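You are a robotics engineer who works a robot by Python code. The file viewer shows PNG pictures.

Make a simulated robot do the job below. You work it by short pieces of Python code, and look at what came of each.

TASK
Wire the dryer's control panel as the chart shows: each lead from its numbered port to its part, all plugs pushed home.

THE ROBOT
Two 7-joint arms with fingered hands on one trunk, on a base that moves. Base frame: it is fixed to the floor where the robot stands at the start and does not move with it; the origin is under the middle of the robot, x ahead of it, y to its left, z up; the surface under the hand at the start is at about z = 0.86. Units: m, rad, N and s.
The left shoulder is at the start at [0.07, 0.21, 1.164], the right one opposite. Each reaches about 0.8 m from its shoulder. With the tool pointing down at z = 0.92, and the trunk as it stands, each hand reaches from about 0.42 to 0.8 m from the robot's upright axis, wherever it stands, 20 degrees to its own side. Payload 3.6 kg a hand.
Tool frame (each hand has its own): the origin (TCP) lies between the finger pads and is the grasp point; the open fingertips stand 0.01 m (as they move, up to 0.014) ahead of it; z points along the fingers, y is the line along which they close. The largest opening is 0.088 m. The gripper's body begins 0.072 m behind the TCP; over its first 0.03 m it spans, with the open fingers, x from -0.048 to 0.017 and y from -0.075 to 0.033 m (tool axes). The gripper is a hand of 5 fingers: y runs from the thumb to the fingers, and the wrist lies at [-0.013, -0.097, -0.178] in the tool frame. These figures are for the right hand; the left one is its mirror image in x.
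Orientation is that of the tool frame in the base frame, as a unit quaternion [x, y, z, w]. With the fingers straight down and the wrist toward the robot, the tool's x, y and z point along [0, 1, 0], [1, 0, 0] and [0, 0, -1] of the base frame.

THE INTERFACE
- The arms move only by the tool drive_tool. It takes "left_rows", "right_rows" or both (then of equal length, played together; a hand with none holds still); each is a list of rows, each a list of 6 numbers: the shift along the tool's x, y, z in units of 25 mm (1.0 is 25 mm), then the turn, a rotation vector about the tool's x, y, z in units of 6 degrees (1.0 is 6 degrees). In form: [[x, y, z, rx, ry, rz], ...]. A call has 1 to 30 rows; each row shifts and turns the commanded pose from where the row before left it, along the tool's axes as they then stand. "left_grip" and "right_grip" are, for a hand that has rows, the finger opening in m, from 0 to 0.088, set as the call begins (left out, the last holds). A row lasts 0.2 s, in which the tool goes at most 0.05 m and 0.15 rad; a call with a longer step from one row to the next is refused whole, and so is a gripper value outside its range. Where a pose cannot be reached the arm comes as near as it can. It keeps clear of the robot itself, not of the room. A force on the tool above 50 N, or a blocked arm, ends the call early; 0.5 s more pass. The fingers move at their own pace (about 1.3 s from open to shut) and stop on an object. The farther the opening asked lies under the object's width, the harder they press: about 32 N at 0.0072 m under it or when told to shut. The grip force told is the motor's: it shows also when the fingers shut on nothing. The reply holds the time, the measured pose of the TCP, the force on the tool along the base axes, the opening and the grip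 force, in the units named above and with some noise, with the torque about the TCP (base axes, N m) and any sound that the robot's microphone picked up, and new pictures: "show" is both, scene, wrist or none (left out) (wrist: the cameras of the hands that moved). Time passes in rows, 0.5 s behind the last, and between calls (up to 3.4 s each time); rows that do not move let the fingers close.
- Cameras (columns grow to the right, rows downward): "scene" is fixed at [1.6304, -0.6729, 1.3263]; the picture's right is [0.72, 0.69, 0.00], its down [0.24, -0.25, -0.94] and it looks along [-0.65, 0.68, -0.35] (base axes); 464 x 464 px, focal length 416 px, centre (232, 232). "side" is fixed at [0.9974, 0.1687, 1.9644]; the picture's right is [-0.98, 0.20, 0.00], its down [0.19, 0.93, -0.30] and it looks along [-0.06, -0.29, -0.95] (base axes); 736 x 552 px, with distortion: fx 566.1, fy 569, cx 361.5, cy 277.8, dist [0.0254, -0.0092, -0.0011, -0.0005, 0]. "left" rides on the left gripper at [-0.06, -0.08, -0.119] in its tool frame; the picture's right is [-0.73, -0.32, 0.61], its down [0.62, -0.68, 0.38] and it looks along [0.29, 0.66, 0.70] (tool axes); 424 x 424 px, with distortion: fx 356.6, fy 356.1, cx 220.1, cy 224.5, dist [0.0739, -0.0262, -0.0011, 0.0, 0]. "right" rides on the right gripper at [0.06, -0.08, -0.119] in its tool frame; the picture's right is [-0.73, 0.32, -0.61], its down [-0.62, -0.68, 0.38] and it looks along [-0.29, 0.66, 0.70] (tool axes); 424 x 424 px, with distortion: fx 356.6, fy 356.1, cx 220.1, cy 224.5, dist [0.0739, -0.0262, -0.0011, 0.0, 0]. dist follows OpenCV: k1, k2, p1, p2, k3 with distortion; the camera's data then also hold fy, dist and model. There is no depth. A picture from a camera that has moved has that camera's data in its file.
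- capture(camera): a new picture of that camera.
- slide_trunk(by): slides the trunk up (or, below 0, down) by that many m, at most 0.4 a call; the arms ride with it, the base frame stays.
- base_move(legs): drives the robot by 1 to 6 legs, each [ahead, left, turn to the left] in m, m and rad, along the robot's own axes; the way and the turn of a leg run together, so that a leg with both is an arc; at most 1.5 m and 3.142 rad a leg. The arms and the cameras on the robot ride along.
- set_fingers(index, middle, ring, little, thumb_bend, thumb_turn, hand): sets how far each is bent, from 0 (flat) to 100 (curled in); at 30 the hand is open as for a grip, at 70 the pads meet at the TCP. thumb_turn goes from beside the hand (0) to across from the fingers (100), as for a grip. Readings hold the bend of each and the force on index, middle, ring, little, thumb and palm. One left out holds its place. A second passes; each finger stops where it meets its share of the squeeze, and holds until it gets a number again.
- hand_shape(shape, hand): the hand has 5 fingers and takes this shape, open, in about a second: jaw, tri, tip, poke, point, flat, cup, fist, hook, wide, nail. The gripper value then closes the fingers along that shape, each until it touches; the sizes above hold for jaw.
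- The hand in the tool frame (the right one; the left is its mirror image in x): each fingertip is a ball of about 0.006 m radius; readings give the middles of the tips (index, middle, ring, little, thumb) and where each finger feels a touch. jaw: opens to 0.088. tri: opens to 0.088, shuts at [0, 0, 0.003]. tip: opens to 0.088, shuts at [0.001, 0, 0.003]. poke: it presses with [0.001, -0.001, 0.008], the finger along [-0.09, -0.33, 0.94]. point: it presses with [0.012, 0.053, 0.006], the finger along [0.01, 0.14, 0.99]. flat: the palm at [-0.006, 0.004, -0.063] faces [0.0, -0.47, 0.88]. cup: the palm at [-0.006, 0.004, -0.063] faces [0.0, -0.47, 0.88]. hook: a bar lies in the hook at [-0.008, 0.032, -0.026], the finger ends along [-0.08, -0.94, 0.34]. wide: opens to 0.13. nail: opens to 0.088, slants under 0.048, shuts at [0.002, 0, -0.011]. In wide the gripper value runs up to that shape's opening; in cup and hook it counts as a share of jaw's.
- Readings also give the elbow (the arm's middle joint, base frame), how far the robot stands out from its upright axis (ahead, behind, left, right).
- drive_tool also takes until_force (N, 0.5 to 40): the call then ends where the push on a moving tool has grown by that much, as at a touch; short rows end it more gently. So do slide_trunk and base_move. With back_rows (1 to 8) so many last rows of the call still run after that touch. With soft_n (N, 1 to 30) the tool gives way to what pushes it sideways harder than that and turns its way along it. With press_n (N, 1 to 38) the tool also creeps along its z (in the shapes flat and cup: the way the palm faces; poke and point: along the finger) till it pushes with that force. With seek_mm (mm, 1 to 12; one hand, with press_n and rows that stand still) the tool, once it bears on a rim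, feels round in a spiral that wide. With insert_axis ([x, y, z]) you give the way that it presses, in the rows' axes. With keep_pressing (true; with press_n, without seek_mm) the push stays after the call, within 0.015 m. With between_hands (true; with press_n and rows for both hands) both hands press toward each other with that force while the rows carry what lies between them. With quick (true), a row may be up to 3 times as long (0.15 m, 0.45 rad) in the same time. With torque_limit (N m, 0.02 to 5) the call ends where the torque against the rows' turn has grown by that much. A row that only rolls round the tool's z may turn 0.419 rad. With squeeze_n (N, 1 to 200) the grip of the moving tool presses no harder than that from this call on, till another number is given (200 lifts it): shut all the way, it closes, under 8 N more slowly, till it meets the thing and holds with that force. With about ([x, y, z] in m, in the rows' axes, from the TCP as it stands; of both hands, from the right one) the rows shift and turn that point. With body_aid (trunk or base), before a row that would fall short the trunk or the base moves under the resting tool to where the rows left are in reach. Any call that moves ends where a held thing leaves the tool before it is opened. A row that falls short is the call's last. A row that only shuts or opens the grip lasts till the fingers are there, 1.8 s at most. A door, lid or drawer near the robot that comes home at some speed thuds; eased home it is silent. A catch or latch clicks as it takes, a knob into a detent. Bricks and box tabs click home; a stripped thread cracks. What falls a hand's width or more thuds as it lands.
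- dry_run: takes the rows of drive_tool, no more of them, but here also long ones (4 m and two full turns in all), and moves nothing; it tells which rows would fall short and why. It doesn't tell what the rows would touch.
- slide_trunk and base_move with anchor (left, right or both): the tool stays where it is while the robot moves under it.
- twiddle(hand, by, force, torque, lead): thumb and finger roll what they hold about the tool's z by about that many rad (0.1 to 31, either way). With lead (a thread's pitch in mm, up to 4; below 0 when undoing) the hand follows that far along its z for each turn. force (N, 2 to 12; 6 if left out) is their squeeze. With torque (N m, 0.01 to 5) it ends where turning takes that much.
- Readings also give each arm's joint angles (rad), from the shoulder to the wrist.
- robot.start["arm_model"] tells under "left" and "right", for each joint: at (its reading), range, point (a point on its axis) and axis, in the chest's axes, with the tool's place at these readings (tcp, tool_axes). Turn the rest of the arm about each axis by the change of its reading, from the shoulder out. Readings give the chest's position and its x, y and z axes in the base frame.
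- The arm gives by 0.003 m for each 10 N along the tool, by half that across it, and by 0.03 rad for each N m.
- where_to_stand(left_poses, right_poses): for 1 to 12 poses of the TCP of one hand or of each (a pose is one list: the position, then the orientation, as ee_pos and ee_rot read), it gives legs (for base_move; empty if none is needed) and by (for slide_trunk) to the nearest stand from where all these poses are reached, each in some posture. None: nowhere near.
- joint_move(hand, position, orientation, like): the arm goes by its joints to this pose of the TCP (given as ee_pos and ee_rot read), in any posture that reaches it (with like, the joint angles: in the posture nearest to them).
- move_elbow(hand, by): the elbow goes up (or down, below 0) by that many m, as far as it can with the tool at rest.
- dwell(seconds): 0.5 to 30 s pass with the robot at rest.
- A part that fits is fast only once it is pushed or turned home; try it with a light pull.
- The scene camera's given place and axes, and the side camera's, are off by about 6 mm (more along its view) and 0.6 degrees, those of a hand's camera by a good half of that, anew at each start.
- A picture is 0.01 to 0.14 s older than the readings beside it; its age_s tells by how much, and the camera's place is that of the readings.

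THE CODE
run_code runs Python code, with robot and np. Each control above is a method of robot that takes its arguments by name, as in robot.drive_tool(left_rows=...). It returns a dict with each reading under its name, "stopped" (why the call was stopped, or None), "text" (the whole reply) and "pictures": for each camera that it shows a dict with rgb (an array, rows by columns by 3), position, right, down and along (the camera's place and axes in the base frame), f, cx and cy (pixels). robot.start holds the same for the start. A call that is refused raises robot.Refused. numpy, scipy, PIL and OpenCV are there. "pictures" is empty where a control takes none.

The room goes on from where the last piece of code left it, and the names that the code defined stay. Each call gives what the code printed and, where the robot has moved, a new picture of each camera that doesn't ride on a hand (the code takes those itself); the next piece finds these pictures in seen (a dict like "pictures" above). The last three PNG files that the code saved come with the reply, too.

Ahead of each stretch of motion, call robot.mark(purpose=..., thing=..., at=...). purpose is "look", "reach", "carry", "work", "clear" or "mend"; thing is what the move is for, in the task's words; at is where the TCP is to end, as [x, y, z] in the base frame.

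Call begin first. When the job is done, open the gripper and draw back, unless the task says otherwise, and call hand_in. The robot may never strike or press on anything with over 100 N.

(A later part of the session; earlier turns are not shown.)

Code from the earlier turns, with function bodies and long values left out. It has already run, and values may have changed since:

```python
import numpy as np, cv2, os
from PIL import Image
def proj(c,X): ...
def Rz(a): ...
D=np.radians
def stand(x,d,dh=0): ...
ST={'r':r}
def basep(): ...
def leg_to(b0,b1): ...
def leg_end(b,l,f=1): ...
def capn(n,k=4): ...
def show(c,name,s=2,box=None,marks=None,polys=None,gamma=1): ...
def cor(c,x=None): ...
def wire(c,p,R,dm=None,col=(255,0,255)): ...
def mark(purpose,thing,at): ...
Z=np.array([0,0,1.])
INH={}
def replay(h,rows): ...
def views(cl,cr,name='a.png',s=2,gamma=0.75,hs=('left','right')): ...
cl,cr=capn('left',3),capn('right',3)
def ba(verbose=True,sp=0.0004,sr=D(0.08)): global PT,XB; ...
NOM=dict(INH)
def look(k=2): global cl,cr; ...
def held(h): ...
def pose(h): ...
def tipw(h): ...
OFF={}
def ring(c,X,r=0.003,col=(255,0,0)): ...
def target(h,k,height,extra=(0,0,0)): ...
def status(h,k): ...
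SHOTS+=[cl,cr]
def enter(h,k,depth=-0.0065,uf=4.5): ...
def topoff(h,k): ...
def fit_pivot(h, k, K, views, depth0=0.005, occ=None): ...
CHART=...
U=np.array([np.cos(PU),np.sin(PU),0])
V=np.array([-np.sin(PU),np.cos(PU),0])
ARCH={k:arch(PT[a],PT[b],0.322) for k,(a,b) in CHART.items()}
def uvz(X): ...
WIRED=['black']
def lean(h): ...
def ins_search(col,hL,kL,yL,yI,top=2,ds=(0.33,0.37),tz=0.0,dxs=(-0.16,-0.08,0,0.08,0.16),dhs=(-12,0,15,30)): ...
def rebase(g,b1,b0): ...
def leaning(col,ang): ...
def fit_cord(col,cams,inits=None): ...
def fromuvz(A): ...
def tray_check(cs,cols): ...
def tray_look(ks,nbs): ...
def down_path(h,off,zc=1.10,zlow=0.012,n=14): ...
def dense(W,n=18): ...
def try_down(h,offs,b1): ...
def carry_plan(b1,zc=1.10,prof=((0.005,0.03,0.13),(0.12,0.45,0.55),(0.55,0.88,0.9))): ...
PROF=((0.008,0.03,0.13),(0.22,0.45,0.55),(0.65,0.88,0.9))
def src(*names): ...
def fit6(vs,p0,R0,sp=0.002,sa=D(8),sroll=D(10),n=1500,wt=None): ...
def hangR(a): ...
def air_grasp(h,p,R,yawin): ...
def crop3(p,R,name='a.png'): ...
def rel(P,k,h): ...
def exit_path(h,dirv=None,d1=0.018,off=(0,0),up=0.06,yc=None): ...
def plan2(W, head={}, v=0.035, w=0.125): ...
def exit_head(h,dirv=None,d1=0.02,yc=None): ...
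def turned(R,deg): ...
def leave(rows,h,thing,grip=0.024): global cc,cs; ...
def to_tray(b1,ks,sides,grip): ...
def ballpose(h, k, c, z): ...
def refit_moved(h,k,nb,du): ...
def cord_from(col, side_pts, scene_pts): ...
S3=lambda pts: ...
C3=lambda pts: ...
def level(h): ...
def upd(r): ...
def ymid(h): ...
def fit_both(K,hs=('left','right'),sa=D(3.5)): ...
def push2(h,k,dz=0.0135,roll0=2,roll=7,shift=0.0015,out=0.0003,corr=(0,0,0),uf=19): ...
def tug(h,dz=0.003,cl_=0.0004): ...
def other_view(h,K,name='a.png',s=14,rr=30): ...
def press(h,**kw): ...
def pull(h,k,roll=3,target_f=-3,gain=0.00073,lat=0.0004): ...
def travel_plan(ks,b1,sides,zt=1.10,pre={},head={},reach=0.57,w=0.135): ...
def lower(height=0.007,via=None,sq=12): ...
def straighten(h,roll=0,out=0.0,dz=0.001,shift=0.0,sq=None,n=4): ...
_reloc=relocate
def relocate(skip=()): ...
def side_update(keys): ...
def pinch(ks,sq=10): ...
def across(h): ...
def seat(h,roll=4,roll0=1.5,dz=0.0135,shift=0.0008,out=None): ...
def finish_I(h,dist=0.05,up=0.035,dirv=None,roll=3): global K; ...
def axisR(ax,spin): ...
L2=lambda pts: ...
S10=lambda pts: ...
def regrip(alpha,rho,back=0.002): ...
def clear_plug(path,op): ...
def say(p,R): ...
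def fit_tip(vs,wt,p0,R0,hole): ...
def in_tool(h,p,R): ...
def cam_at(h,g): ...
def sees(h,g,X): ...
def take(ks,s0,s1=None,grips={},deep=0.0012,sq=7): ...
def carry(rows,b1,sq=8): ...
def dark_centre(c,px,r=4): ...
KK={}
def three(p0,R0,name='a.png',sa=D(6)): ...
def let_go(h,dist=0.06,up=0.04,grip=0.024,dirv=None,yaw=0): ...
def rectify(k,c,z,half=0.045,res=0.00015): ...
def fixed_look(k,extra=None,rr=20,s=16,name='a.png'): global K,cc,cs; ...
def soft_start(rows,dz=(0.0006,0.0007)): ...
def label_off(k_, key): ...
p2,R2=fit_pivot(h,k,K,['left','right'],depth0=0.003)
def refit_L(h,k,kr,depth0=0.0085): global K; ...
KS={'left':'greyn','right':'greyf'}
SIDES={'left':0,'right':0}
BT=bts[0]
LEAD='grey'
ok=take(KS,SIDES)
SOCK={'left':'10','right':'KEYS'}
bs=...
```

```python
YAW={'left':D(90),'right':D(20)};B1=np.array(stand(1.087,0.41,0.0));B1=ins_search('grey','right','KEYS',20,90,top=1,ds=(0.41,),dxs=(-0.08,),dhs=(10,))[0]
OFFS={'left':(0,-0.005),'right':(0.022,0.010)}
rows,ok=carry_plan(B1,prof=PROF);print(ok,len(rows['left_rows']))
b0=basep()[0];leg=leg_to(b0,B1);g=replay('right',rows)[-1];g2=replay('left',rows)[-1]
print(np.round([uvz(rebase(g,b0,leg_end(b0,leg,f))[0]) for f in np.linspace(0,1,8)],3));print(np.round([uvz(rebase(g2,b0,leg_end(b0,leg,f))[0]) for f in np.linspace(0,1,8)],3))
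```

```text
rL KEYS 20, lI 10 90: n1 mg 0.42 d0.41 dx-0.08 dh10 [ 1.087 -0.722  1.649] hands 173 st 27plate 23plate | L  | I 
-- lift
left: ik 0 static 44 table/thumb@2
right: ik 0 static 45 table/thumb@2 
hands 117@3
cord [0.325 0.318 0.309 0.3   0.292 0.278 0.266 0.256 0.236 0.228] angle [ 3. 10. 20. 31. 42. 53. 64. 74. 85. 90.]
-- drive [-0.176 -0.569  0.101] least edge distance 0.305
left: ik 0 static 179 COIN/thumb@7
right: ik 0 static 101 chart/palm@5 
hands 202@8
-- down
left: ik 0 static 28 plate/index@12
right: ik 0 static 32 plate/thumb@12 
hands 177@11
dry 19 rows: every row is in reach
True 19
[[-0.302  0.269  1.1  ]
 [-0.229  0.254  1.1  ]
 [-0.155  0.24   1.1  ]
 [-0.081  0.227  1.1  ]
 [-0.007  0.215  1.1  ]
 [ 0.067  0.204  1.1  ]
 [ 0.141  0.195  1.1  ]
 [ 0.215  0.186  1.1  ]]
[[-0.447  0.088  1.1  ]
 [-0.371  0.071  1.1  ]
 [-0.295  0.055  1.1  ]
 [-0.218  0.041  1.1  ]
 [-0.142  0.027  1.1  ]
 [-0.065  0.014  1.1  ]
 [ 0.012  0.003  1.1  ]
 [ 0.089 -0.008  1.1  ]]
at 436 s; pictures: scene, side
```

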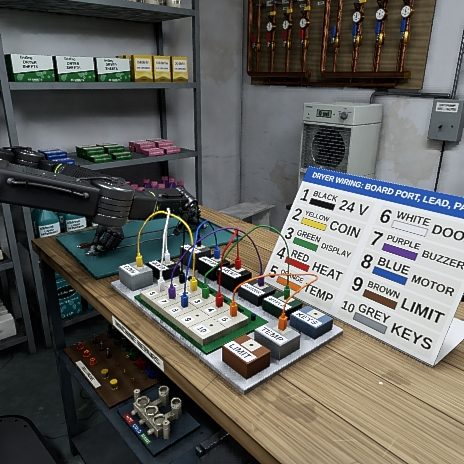

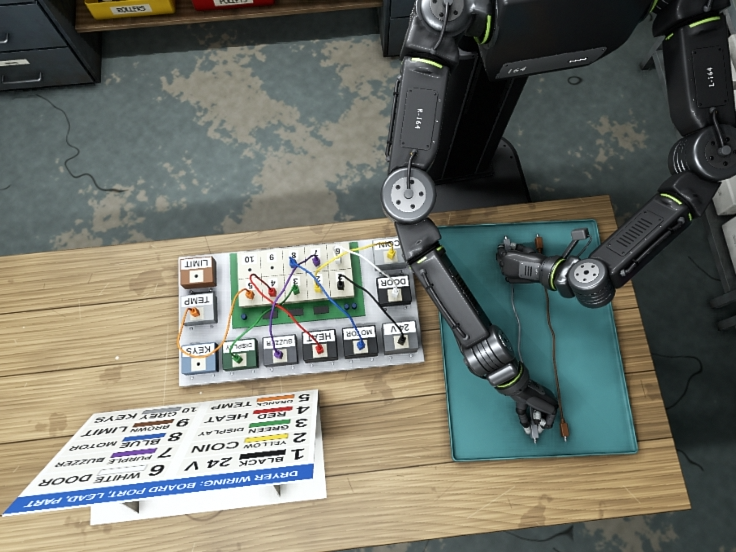

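```python
OFFS={'left':(0,0),'right':(0.020,0.004)};try_down('right',[OFFS['right']],B1)
rows,ok=carry_plan(B1,zc=1.115,prof=PROF);print(ok,len(rows['left_rows']))
if ok: K=carry(soft_start(rows),B1)
```

```text
right off (0.02, 0.004) ik 0 static 31plate | arch5 12@11
-- lift
left: ik 0 static 45 table/thumb@2
right: ik 0 static 48 table/thumb@2 
hands 116@4
cord [0.325 0.318 0.308 0.299 0.29  0.275 0.261 0.249 0.227 0.218] angle [ 2.  9. 20. 31. 42. 53. 63. 74. 85. 90.]
-- drive [-0.176 -0.569  0.101] least edge distance 0.305
left: ik 0 static 194 COIN/thumb@7
right: ik 0 static 114 chart/palm@5 
hands 192@12
-- down
left: ik 0 static 28 plate/index@12
right: ik 0 static 32 plate/thumb@12 | arch5 12@7 
hands 177@12
dry 20 rows: every row is in reach
True 19
t 440.9 stopped: None | base [ 0.513 -0.563  1.548] 0.0
  left F [-0.5, -0.2, 0.9] T [0.0, 0.0, 0.01] open 0.0062 grip 3.2 ff [3.9, 0.1, 0.0, 0.1, 3.9, 0.0] q [ 1.95  0.42 -1.73  1.96  1.11 -0.65 -0.1 ]
  right F [-0.9, -0.8, -0.8] T [-0.01, 0.02, 0.01] open 0.0089 grip 3.1 ff [4.0, 0.0, 0.0, 0.0, 3.9, 0.0] q [ 1.78  0.84 -1.67  1.03  2.3  -1.01  0.1 ]
   > left_touch: [[-0.0012, 0.0047, 0.0041], -, -, -, [-0.0015, -0.0071, 0.0032]]
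   > right_touch: [[0.0009, 0.0065, 0.0036], -, -, -, [-0.0005, -0.005, 0.0019]]
left index-thumb: along pin 0.9 across -1.4 gap 21.6
right index-thumb: along pin 0.2 across -1.2 gap 19.9
t 444.9 stopped: None | base [ 1.091 -0.72   1.65 ] 0.0
  left F [-0.1, -0.9, -0.8] T [0.0, -0.03, 0.02] open 0.0072 grip 3.8 ff [3.9, 0.1, 0.1, 0.0, 3.9, 0.1] q [ 1.95  0.42 -1.72  1.96  1.11 -0.65 -0.1 ]
  right F [-0.2, -0.3, 0.1] T [0.01, 0.0, 0.0] open 0.0088 grip 4.0 ff [3.9, 0.0, 0.1, 0.0, 3.9, 0.0] q [ 1.78  0.85 -1.67  1.04  2.3  -1.    0.11]
   > left_touch: [[-0.001, 0.0054, 0.0037], -, -, -, [-0.0004, -0.007, 0.0025]]
   > right_touch: [[0.0022, 0.0067, 0.0023], -, -, -, [-0.0002, -0.0048, 0.0033]]
left index-thumb: along pin 0.5 across -1.0 gap 20.0
right index-thumb: along pin 0.2 across -1.2 gap 19.9
198 left 
199 right 
left no holes seen
right no holes seen
1 view left dx mm [ 0.2 -0.1  0.4] rot [ 0.4 -3.5  0.4] score 401 mid [-2.2 -1.2  5.9] tip [-18.1  -1.7  18.4] tilt -51.7
1 view right dx mm [ 0.  -0.1 -0.1] rot [-0.1 -1.4 -0.4] score 271 mid [-1.   0.7  6.2] tip [-14.5   0.9  21.5] tilt -41.4
left tips from plug middle: along [-2.4 -2.6] across [0.1 1.1]
right tips from plug middle: along [-3.7 -4. ] across [0.9 2.1]
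at 445 s; pictures: scene, side, a.png
```

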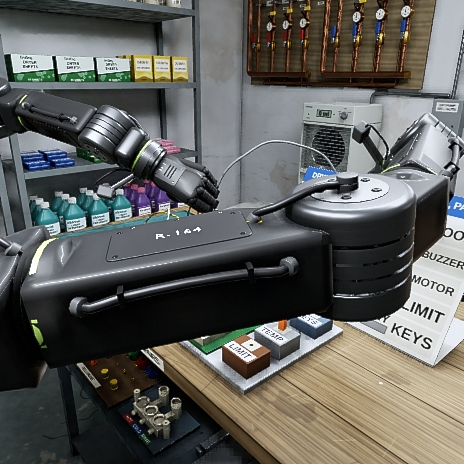

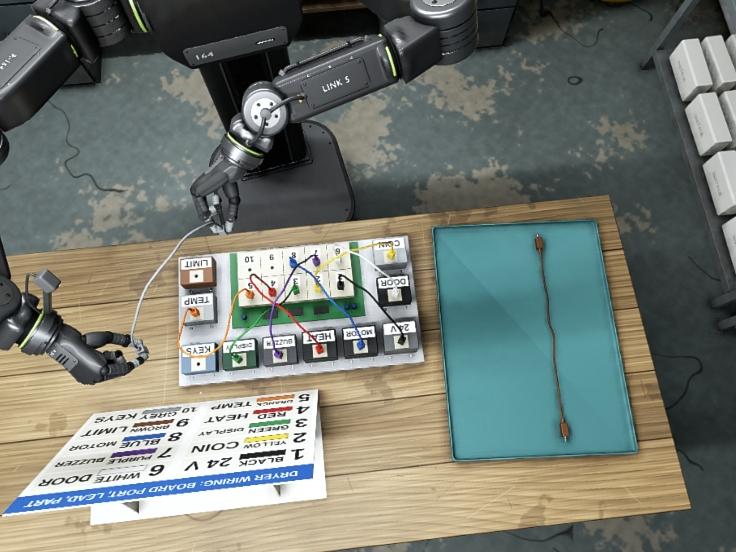

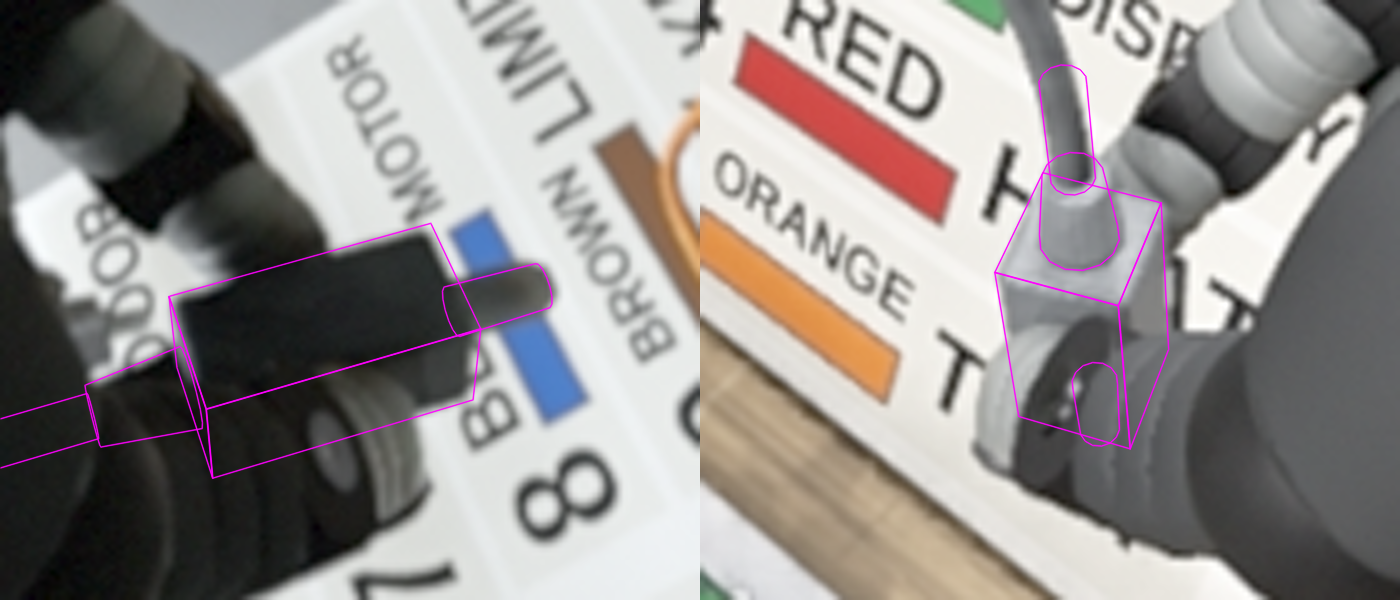

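```python
gR=target('right','KEYS',0.007);gL=target('left','10',0.007);o=U*0.020+V*0.004
via={'left':[(gL[0]+Z*0.05,gL[1]),(gL[0]+Z*0.018,gL[1])],'right':[(gR[0]+o+Z*0.05,gR[1]),(gR[0]+o*0.6+Z*0.014,gR[1])]}
K=lower(via=via,sq=8);[across(h) for h in INH];views(cl,cr,'c.png')
```

```text
left: ik 0 static 45 plate/thumb@8
right: ik 0 static 45 DISPLAY/index@8 | arch5 11@5 
hands 178@8
t 447.3 stopped: None | base [ 1.089 -0.719  1.65 ] 0.002
  left F [-0.5, -0.9, 0.5] T [-0.01, -0.02, 0.01] open 0.0072 grip 4.1 ff [3.8, 0.0, 0.0, 0.0, 3.8, 0.0] q [ 1.39  0.42 -1.77  1.96  0.32 -0.66  0.09]
  right F [-0.5, 0.5, -0.4] T [0.01, 0.0, -0.01] open 0.0065 grip 3.5 ff [3.7, 0.1, 0.1, 0.0, 3.8, 0.1] q [ 1.37  0.83 -1.6   1.08  2.35 -0.71 -0.12]
   > left_touch: [[-0.0008, 0.0051, 0.0039], -, -, -, [-0.0011, -0.007, 0.0029]]
   > right_touch: [[0.0016, 0.0073, 0.0041], -, -, -, [0.0, -0.005, 0.0027]]
left index-thumb: along pin 0.9 across -1.9 gap 20.4
right index-thumb: along pin 1.1 across -1.7 gap 20.3
200 left 9:[2.9 1. ] q0.89; 10:[2.  0.3] q0.83
201 right 
left true-minus-assumed TCP mm [0.7 0.3 0.6] res 0.1
right no holes seen
1 view left dx mm [ 0.2 -0.1  0.2] rot [-0.  -1.   0.5] score 377 mid [-2.1 -1.   6. ] tip [-18.2  -1.7  18.3] tilt -52.6
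1 view right dx mm [ 0.3  0.1 -0.4] rot [-0.1 -0.3 -0.3] score 262 mid [-0.8  0.9  5.8] tip [-14.3   1.1  21. ] tilt -41.7
left 10 tip-hole mm [ 1.6 -0.6  7.9] axis [-0.012 -0.017 -1.   ]
right KEYS tip-hole mm [0.4 1.  6.2] axis [-0.001  0.007 -1.   ]
left tips from plug middle: along [-2.4 -3.2] across [0.3 2.2]
right tips from plug middle: along [-2.3 -3.5] across [0.3 2. ]
at 447 s; pictures: scene, side, a.png, c.png
```

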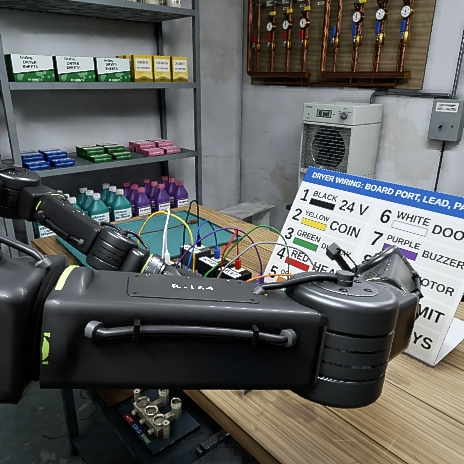

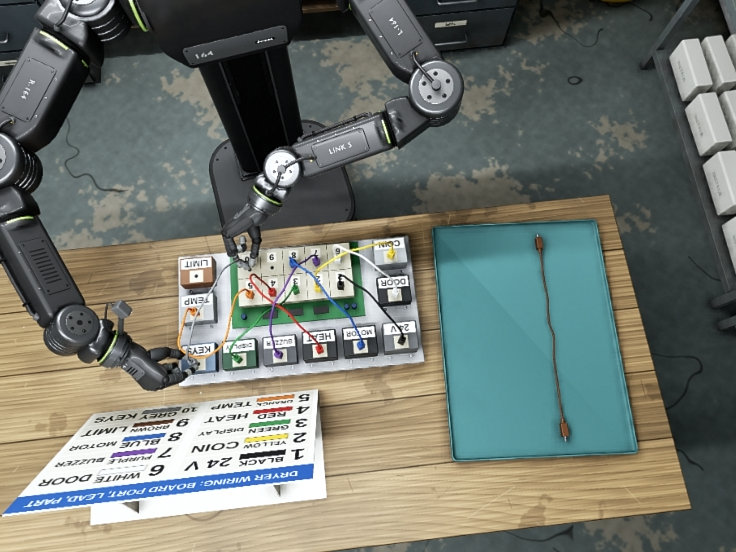

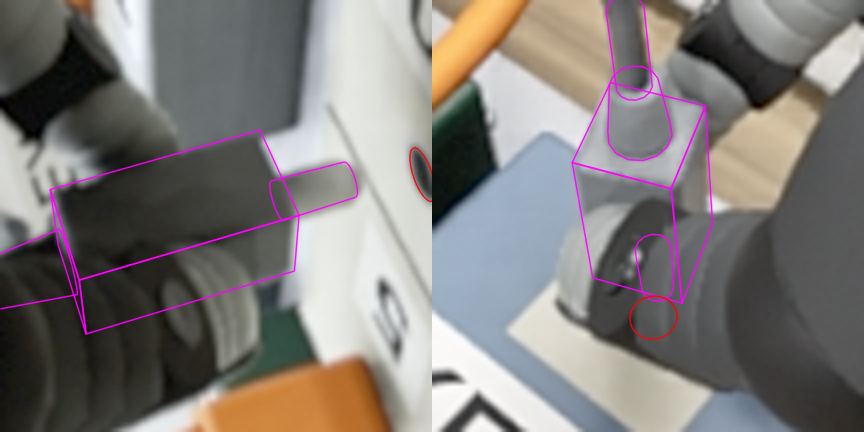

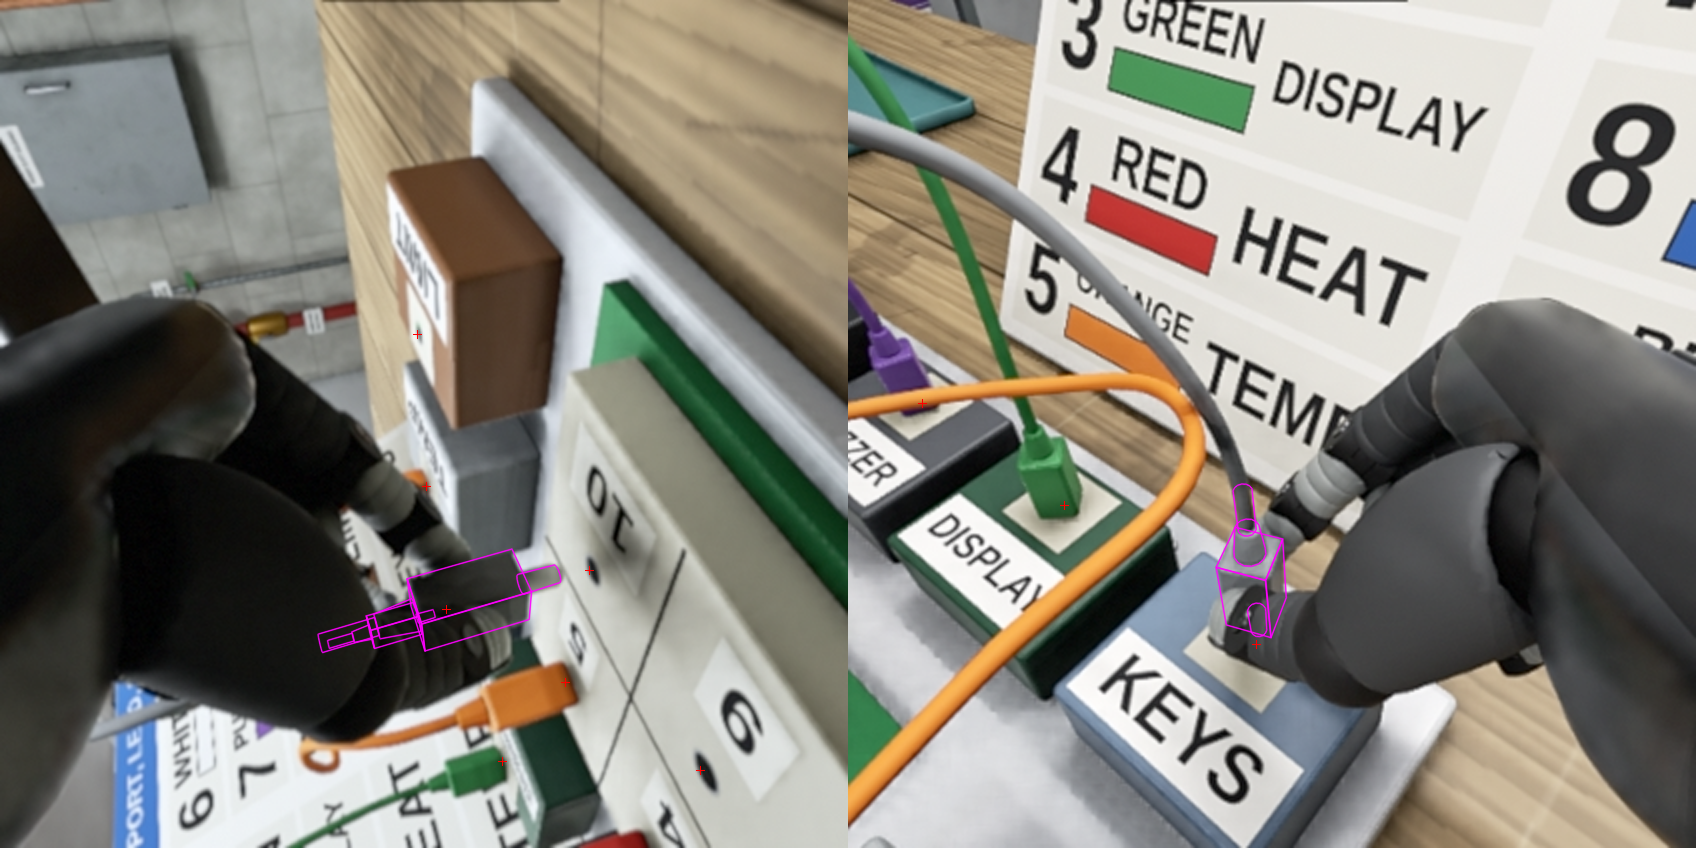

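```python
def enter_I(h):
    global K,p2,R2
    k=SOCK[h];mark('work',LEAD+' lead',target(h,k,-0.009)[0])
    r=enter(h,k,depth=-0.0052);print(r[h+'_fingertips'][0],r[h+'_fingertips'][4])
    look(6);K=relocate(list(SOCK.values()));p2,R2=fit_pivot(h,k,K,[h],depth0=0.003);p,R=pose(h)
    print('tips in plug frame',[np.round(R2.T@(p+OFF[h]+R@np.array(ST['r'][h+'_fingertips'][i])-p2)*1000,1) for i in(0,4)],rel((p+OFF[h],R),k,h),'mid',np.round((p2-PT[k])*1000,1))
    k_=K[h];u,v=np.round(proj(k_,PT[k])).astype(int);rr=22
    Image.fromarray(np.hstack([show(k_,None,14,(u-rr,v-rr,u+rr,v+rr),gamma=0.8),show(k_,None,14,(u-rr,v-rr,u+rr,v+rr),gamma=0.8,polys=[ring(k_,PT[k])]+wire(k_,p2,R2))])).save('b.png')
enter_I('left')
```

```text
t 449.2 stopped: None | base [ 1.089 -0.72   1.65 ] 0.003
  left F [0.8, -0.7, 3.5] T [-0.03, -0.05, 0.01] open 0.008 grip 8.2 ff [7.4, 0.1, 0.0, 0.0, 6.7, 0.1] q [ 1.33  0.44 -1.76  1.95  0.25 -0.65  0.1 ]
   > left_touch: [[-0.0011, 0.0055, 0.003], -, -, -, [0.0005, -0.0071, 0.0017]]
   > right_touch: [[0.001, 0.0074, 0.0043], -, -, -, [0.0001, -0.0051, 0.0031]]
left 10 tip-hole mm [ 0.5 -2.1 -4. ] axis [ 0.002  0.002 -1.   ]
[-0.0001, 0.0092, 0.003] [-0.0002, -0.0113, 0.0014]
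202 left 9:[ 4.6 -1.9] q0.82
203 right 
left true-minus-assumed TCP mm [0.1 0.4 1.7] res 0.1
right no holes seen
lean to index 2.4 deg, toward wrist 0.0 deg, depth 1.6 mm, spin -6, score 407
tips in plug frame [array([-2.7,  9.1,  1.9]), array([ -2.1, -11.1,   5.4])] y 0.8 l 5.4 z 22.7 roll 1.9 pitch 52.7 mid [ 1.1 -0.4 18.7]
at 449 s; pictures: scene, side, a.png, b.png
```

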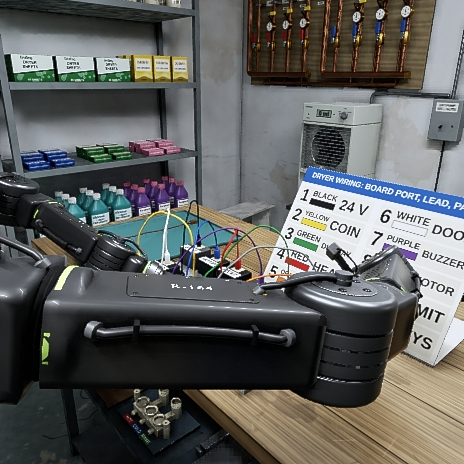

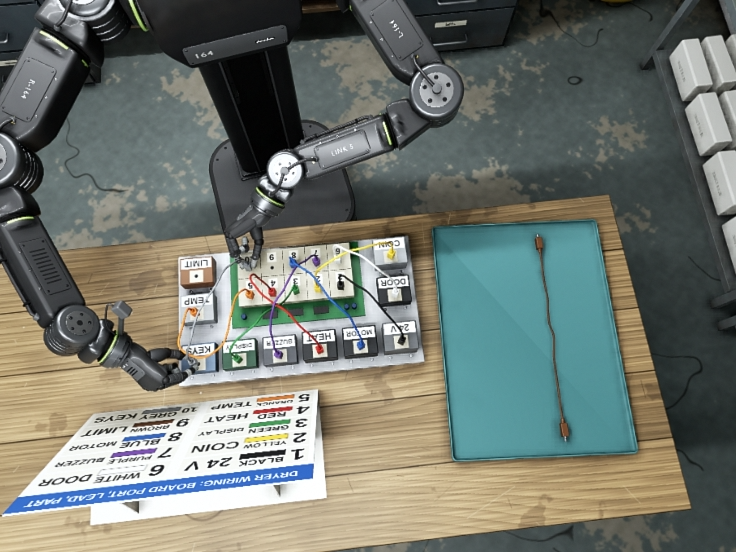

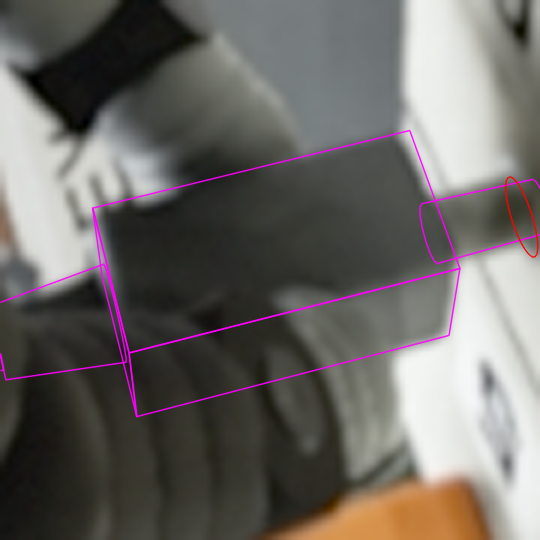

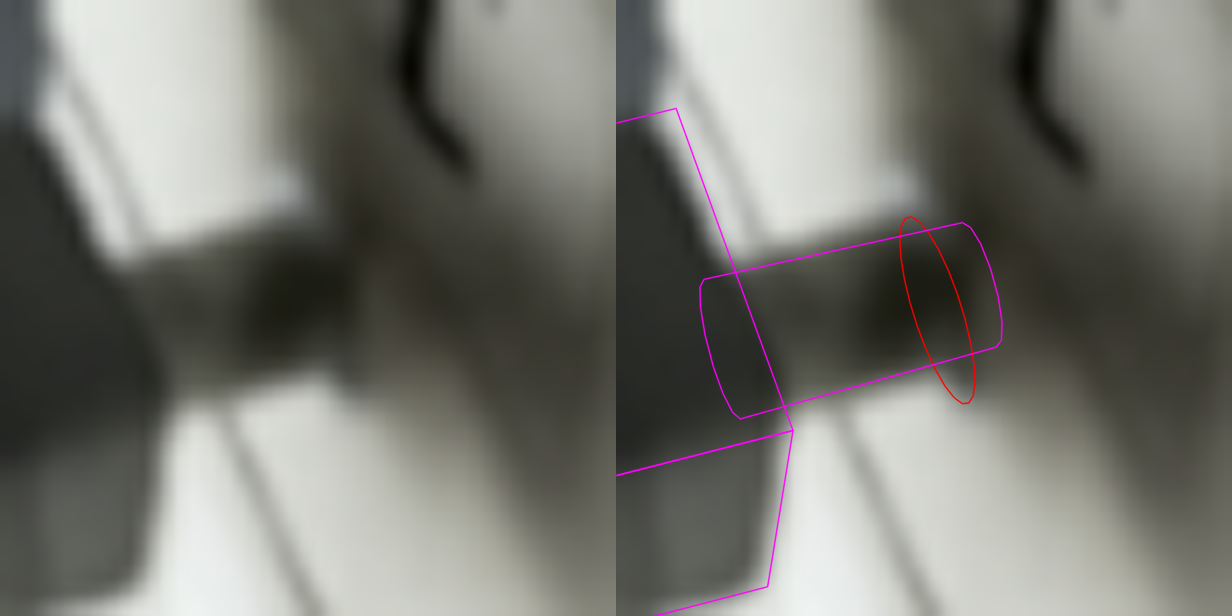

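```python
h='left';k='10';keepN=NOM[h];NOM[h]=INH[h];fit_both(K,[h],sa=D(2));NOM[h]=keepN;status(h,k);topoff(h,k);across(h)
Image.fromarray(np.hstack([show(c_,None,8,(195,250,295,330),gamma=0.6) for c_ in (SHOTS[200],cl)])).save('a.png')
cs=capn('side',10);k_=dict(cor(cs));ds=dark_centre(cs,proj(k_,PT['9']),4)-proj(k_,PT['9']);print(ds)
dist=(PT['10']-k_['position'])@k_['along'];k_['position']=k_['position']-(k_['right']*ds[0]+k_['down']*ds[1])*dist/k_['f'];KK['side']=k_
u,v=np.round(proj(k_,p2)).astype(int);rr=16;ph,Rh=held(h)
Image.fromarray(np.hstack([show(k_,None,26,(u-rr,v-rr,u+rr,v+rr),gamma=1.0,polys=pl+[ring(k_,PT[k])]) for pl in(wire(k_,p2,R2),wire(k_,ph+OFF[h],Rh))])).save('b.png')
```

```text
1 view left dx mm [ 1.4  0.  -0.6] rot [-0.1  0.8  0.3] score 389 mid [-0.7 -0.9  5.4] tip [-16.6  -1.6  18. ] tilt -51.8
left 10 tip-hole mm [-0.1 -1.2 -1.5] axis [ 0.001  0.017 -1.   ]
left grip point over hole mm [-0.1 -1.6 22.8]
left tips from plug middle: along [-2.3 -2.5] across [1.5 2.9]
[-0.0045  0.0301]
at 449 s; pictures: a.png, b.png
```

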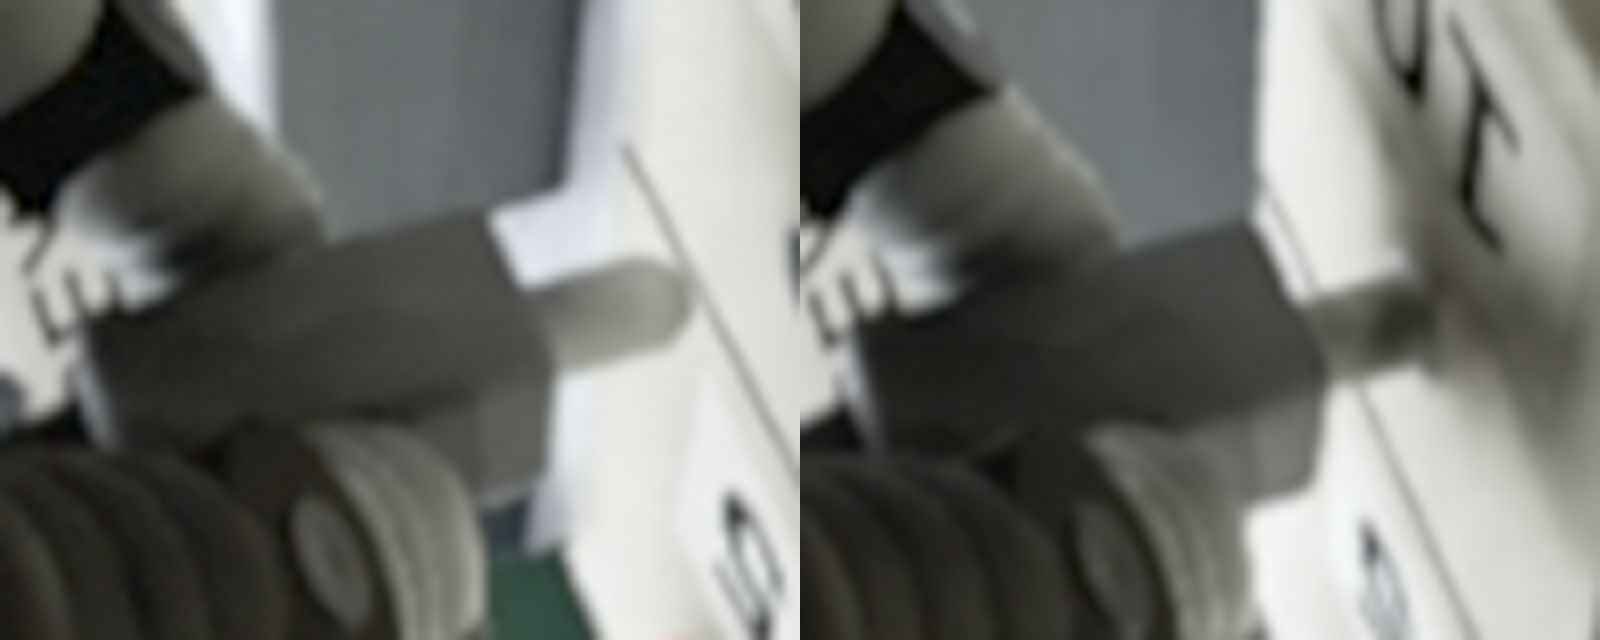

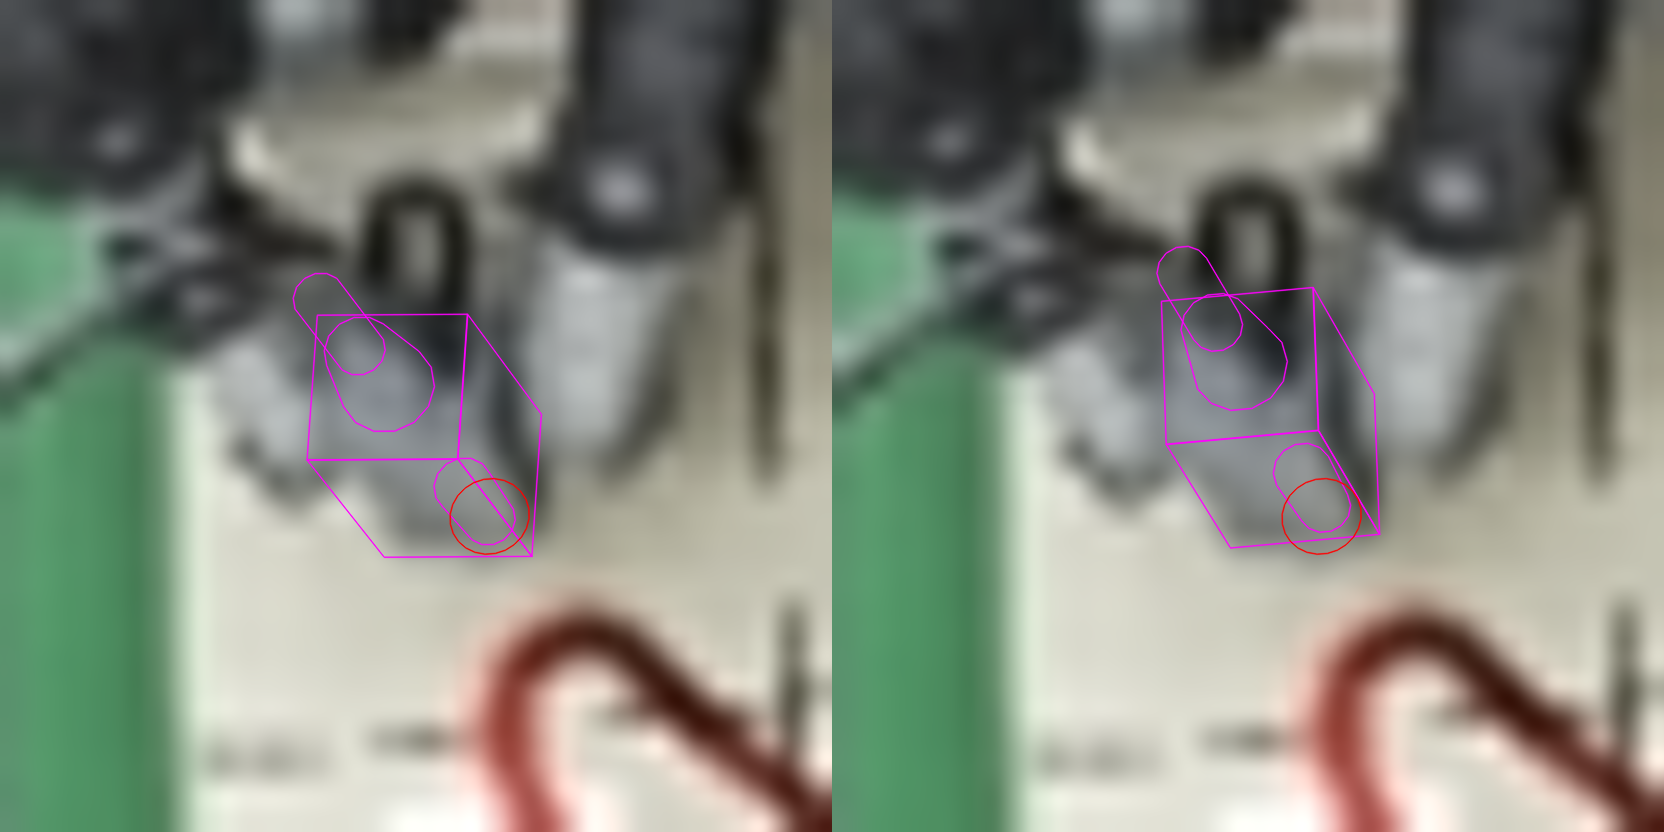

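```python
SQ=20
s=press('left',dz=0.0142,roll0=1.5,roll=4.2,shift=0.0008,corr=(0,-0.0009,0),out=-0.0013)
```

```text
t 451.9 stopped: None | base [ 1.09  -0.721  1.65 ] 0.001
  left F [2.6, -2.6, 15.5] T [0.01, 0.01, -0.03] open 0.0051 grip 20.2 ff [22.2, 0.1, 0.0, 0.0, 19.1, 0.0] q [ 1.24  0.48 -1.72  1.93  0.14 -0.55  0.16]
   > left_touch: [[0.0001, 0.0066, 0.0037], -, -, -, [0.0022, -0.0045, 0.002]]
   > right_touch: [[0.0009, 0.0074, 0.0036], -, -, -, [0.0002, -0.0055, 0.0022]]
   > heard: snap
tips [-0.0011, 0.008, 0.003] [0.0037, -0.0088, 0.0017] y -1.7 l 4.6 z 10.2 roll 7.7 pitch 53.2
204 left 
205 right 
left no holes seen
right no holes seen
lean to index -0.7 deg, toward wrist -0.6 deg, depth 10.4 mm, spin -5, score 203
snap True
at 452 s; pictures: scene, side, a.png
```

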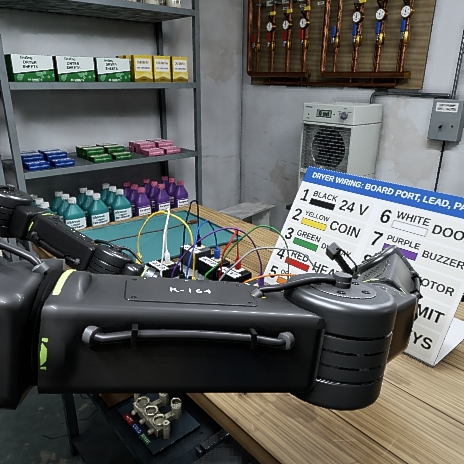

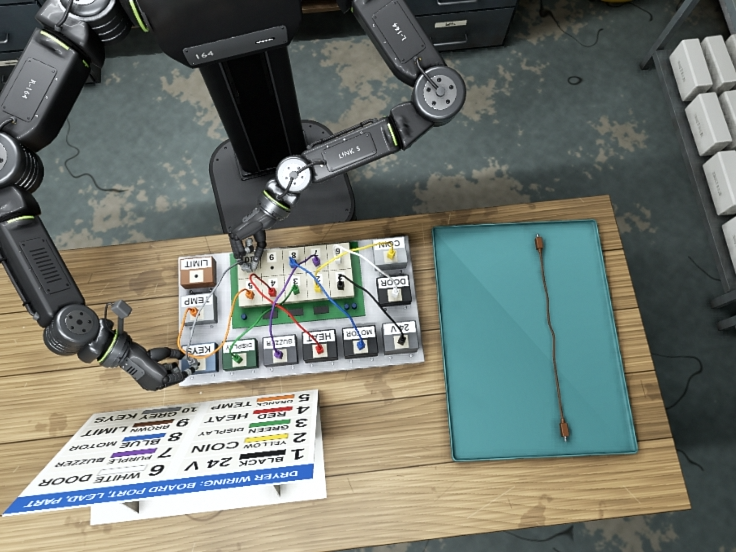

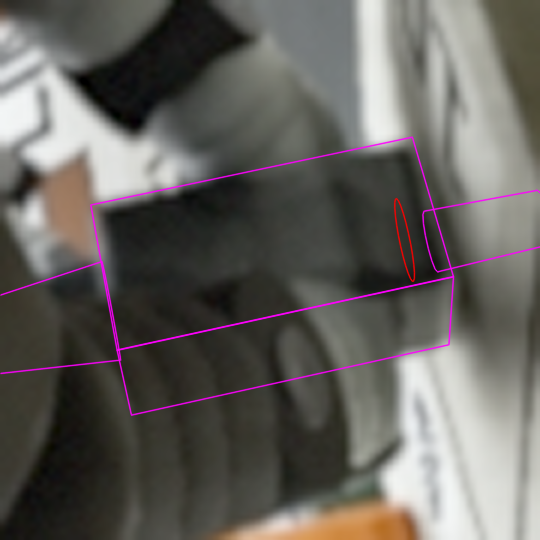

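```python
fz=pull('left','10',roll=3.5,gain=0.00068);print(fz)
if fz>-1.8: r=tug('left',dz=0.0025);fz=r['left_wrist_force'][2];print(fz)
p,R=pose('left');l=lean('left');X=[PT['KEYS'],PT['KEYS']+Z*0.012,PT['KEYS']+Z*0.03]
def blocked(c0,Xs):
    out=[]
    for X_ in Xs[:2]:
        L_=c0+(X_-c0)*np.linspace(0.3,0.93,60)[:,None]
        ds={c:np.linalg.norm(L_[:,None]-np.vstack([ARCH[c]]+[PT[k]+Z*np.linspace(0,0.03,6)[:,None] for k in CHART[c]])[None],axis=2).min() for c in WIRED}
        c=min(ds,key=ds.get);t=uvz(L_);box=min(np.max([np.abs(t[:,0]-0.19)-0.031,np.abs(t[:,1]-(0.081-0.012))-0.027,t[:,2]-PT['TEMP'][2]],axis=0));out.append((c,round(ds[c]*1000),round(box*1000)))
    return out
for dist,up in[(0.04,0.05),(0.05,0.07),(0.04,0.09)]:
  for yw in(0,10,20):
    g=(p+l*dist+Z*up,Rz(D(yw))@R);print(dist,up,yw,sees('left',g,X),blocked(cam_at('left',g)['position'],X))
```

```text
t 453.6 stopped: None | base [ 1.09  -0.718  1.65 ] 0.0
  left F [0.0, 1.5, -3.9] T [0.02, 0.09, -0.04] open 0.0052 grip 20.1 ff [17.7, 0.0, 0.0, 0.1, 18.4, 0.0] q [ 1.32  0.46 -1.76  1.95  0.22 -0.61  0.13]
   > left_touch: [[-0.0007, 0.006, 0.0025], -, -, -, [-0.0039, -0.0062, 0.0036]]
   > right_touch: [[0.0011, 0.0074, 0.0042], -, -, -, [0.0004, -0.0048, 0.0031]]
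tips [-0.0016, 0.0078, 0.0029] [-0.0051, -0.0093, 0.0017] y -1.7 l 2.4 z 17.6 roll 3.9 pitch 52.8
206 left 9:[-0.1 -2. ] q0.81
207 right 
left true-minus-assumed TCP mm [-0.5  0.3  0.2] res 0.0
right no holes seen
lean to index -2.0 deg, toward wrist -4.6 deg, depth 8.4 mm, spin -4, score 230
-3.9
0.04 0.05 0 ([True, False, False], [261, 310], [0.004, -0.173, 0.977]) [('orange', 33, 11), ('orange', 33, 18)]
0.04 0.05 10 ([True, True, False], [251, 272], [0.028, -0.184, 0.977]) [('orange', 39, 10), ('orange', 39, 18)]
0.04 0.05 20 ([True, True, True], [242, 235], [0.053, -0.192, 0.977]) [('orange', 33, 10), ('orange', 33, 18)]
0.05 0.07 0 ([True, True, False], [277, 309], [0.004, -0.183, 0.997]) [('orange', 34, 13), ('orange', 34, 21)]
0.05 0.07 10 ([True, True, True], [266, 271], [0.027, -0.194, 0.997]) [('orange', 38, 13), ('orange', 38, 21)]
0.05 0.07 20 ([True, True, True], [258, 234], [0.053, -0.202, 0.997]) [('orange', 33, 13), ('orange', 32, 21)]
0.04 0.09 0 ([True, True, True], [295, 301], [0.004, -0.173, 1.017]) [('orange', 33, 16), ('orange', 32, 24)]
0.04 0.09 10 ([True, True, True], [284, 263], [0.028, -0.184, 1.017]) [('orange', 39, 16), ('orange', 39, 24)]
0.04 0.09 20 ([True, True, True], [276, 227], [0.053, -0.192, 1.017]) [('orange', 33, 15), ('orange', 33, 23)]
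at 454 s; pictures: scene, side, a.png
```

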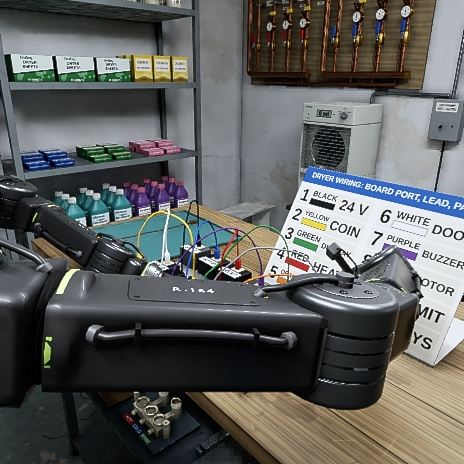

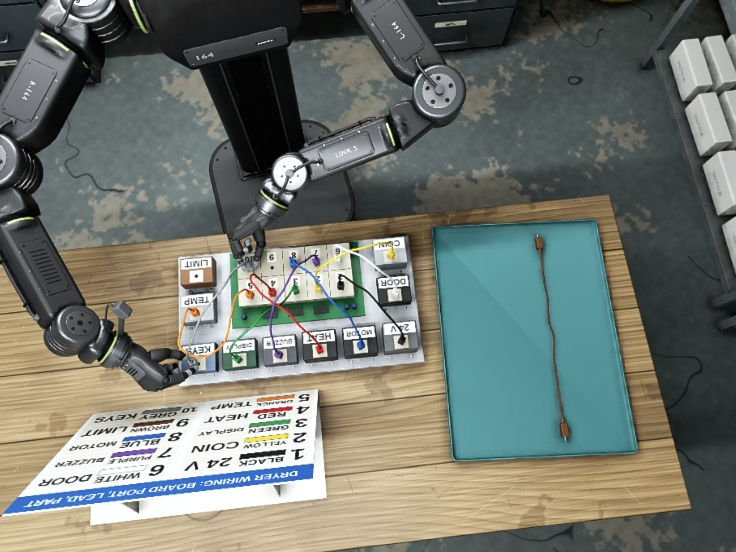

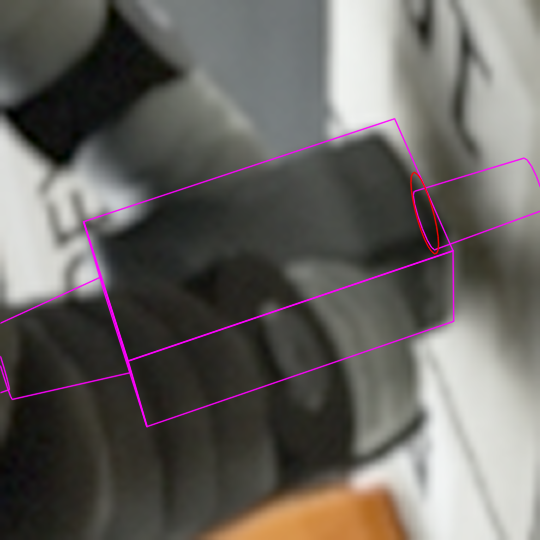

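```python
let_go('left',dist=0.05,up=0.07,yaw=10);look(6)
K=_reloc([]);h='right';k='KEYS';KO=K['left']
kl=dict(cor(cr));d=label_off(kl,k);kl['position']=kl['position']-d;OFF[h]=-d;K[h]=kl
Image.fromarray(np.hstack([rectify(K['right'],PT[k],PT[k][2]),rectify(K['left'],PT[k],PT[k][2])])).save('b.png')
fit_both(K,[h]);status(h,k);across(h);other_view(h,K,name='a.png',s=14,rr=28)
```

```text
t 456.5 stopped: None | base [ 1.09 -0.72  1.65] 0.0
  left F [0.3, -0.9, -0.2] T [0.0, 0.0, 0.05] open 0.0246 grip 0.0 ff [0.0, 0.0, 0.0, 0.1, 0.1, 0.0] q [ 1.39  0.44 -1.66  2.24  0.27 -1.05  0.25]
   > right_touch: [[0.0011, 0.007, 0.0037], -, -, -, [0.0003, -0.0053, 0.0034]]
208 left 9:[ 3.6 -1.4] q0.91; LIMIT:[ 1.7 -1.9] q0.76; KEYS:[ 6.6 -5.3] q0.72
209 right 
left true-minus-assumed TCP mm [-0.1  0.9  1.4] res 4.7
right no holes seen
label edges 93 497 406 offset mm -1.0 -0.3
2 views right dx mm [0.2 0.2 0.5] rot [-0.7 -0.3 -0.7] score 356 mid [-0.9  1.1  6.8] tip [-14.3   1.6  21.9] tilt -41.6
right KEYS tip-hole mm [2.5 1.9 7.7] axis [-0.004  0.02  -1.   ]
right tips from plug middle: along [-3.  -3.9] across [0.9 2.3]
at 456 s; pictures: scene, side, b.png, a.png
```

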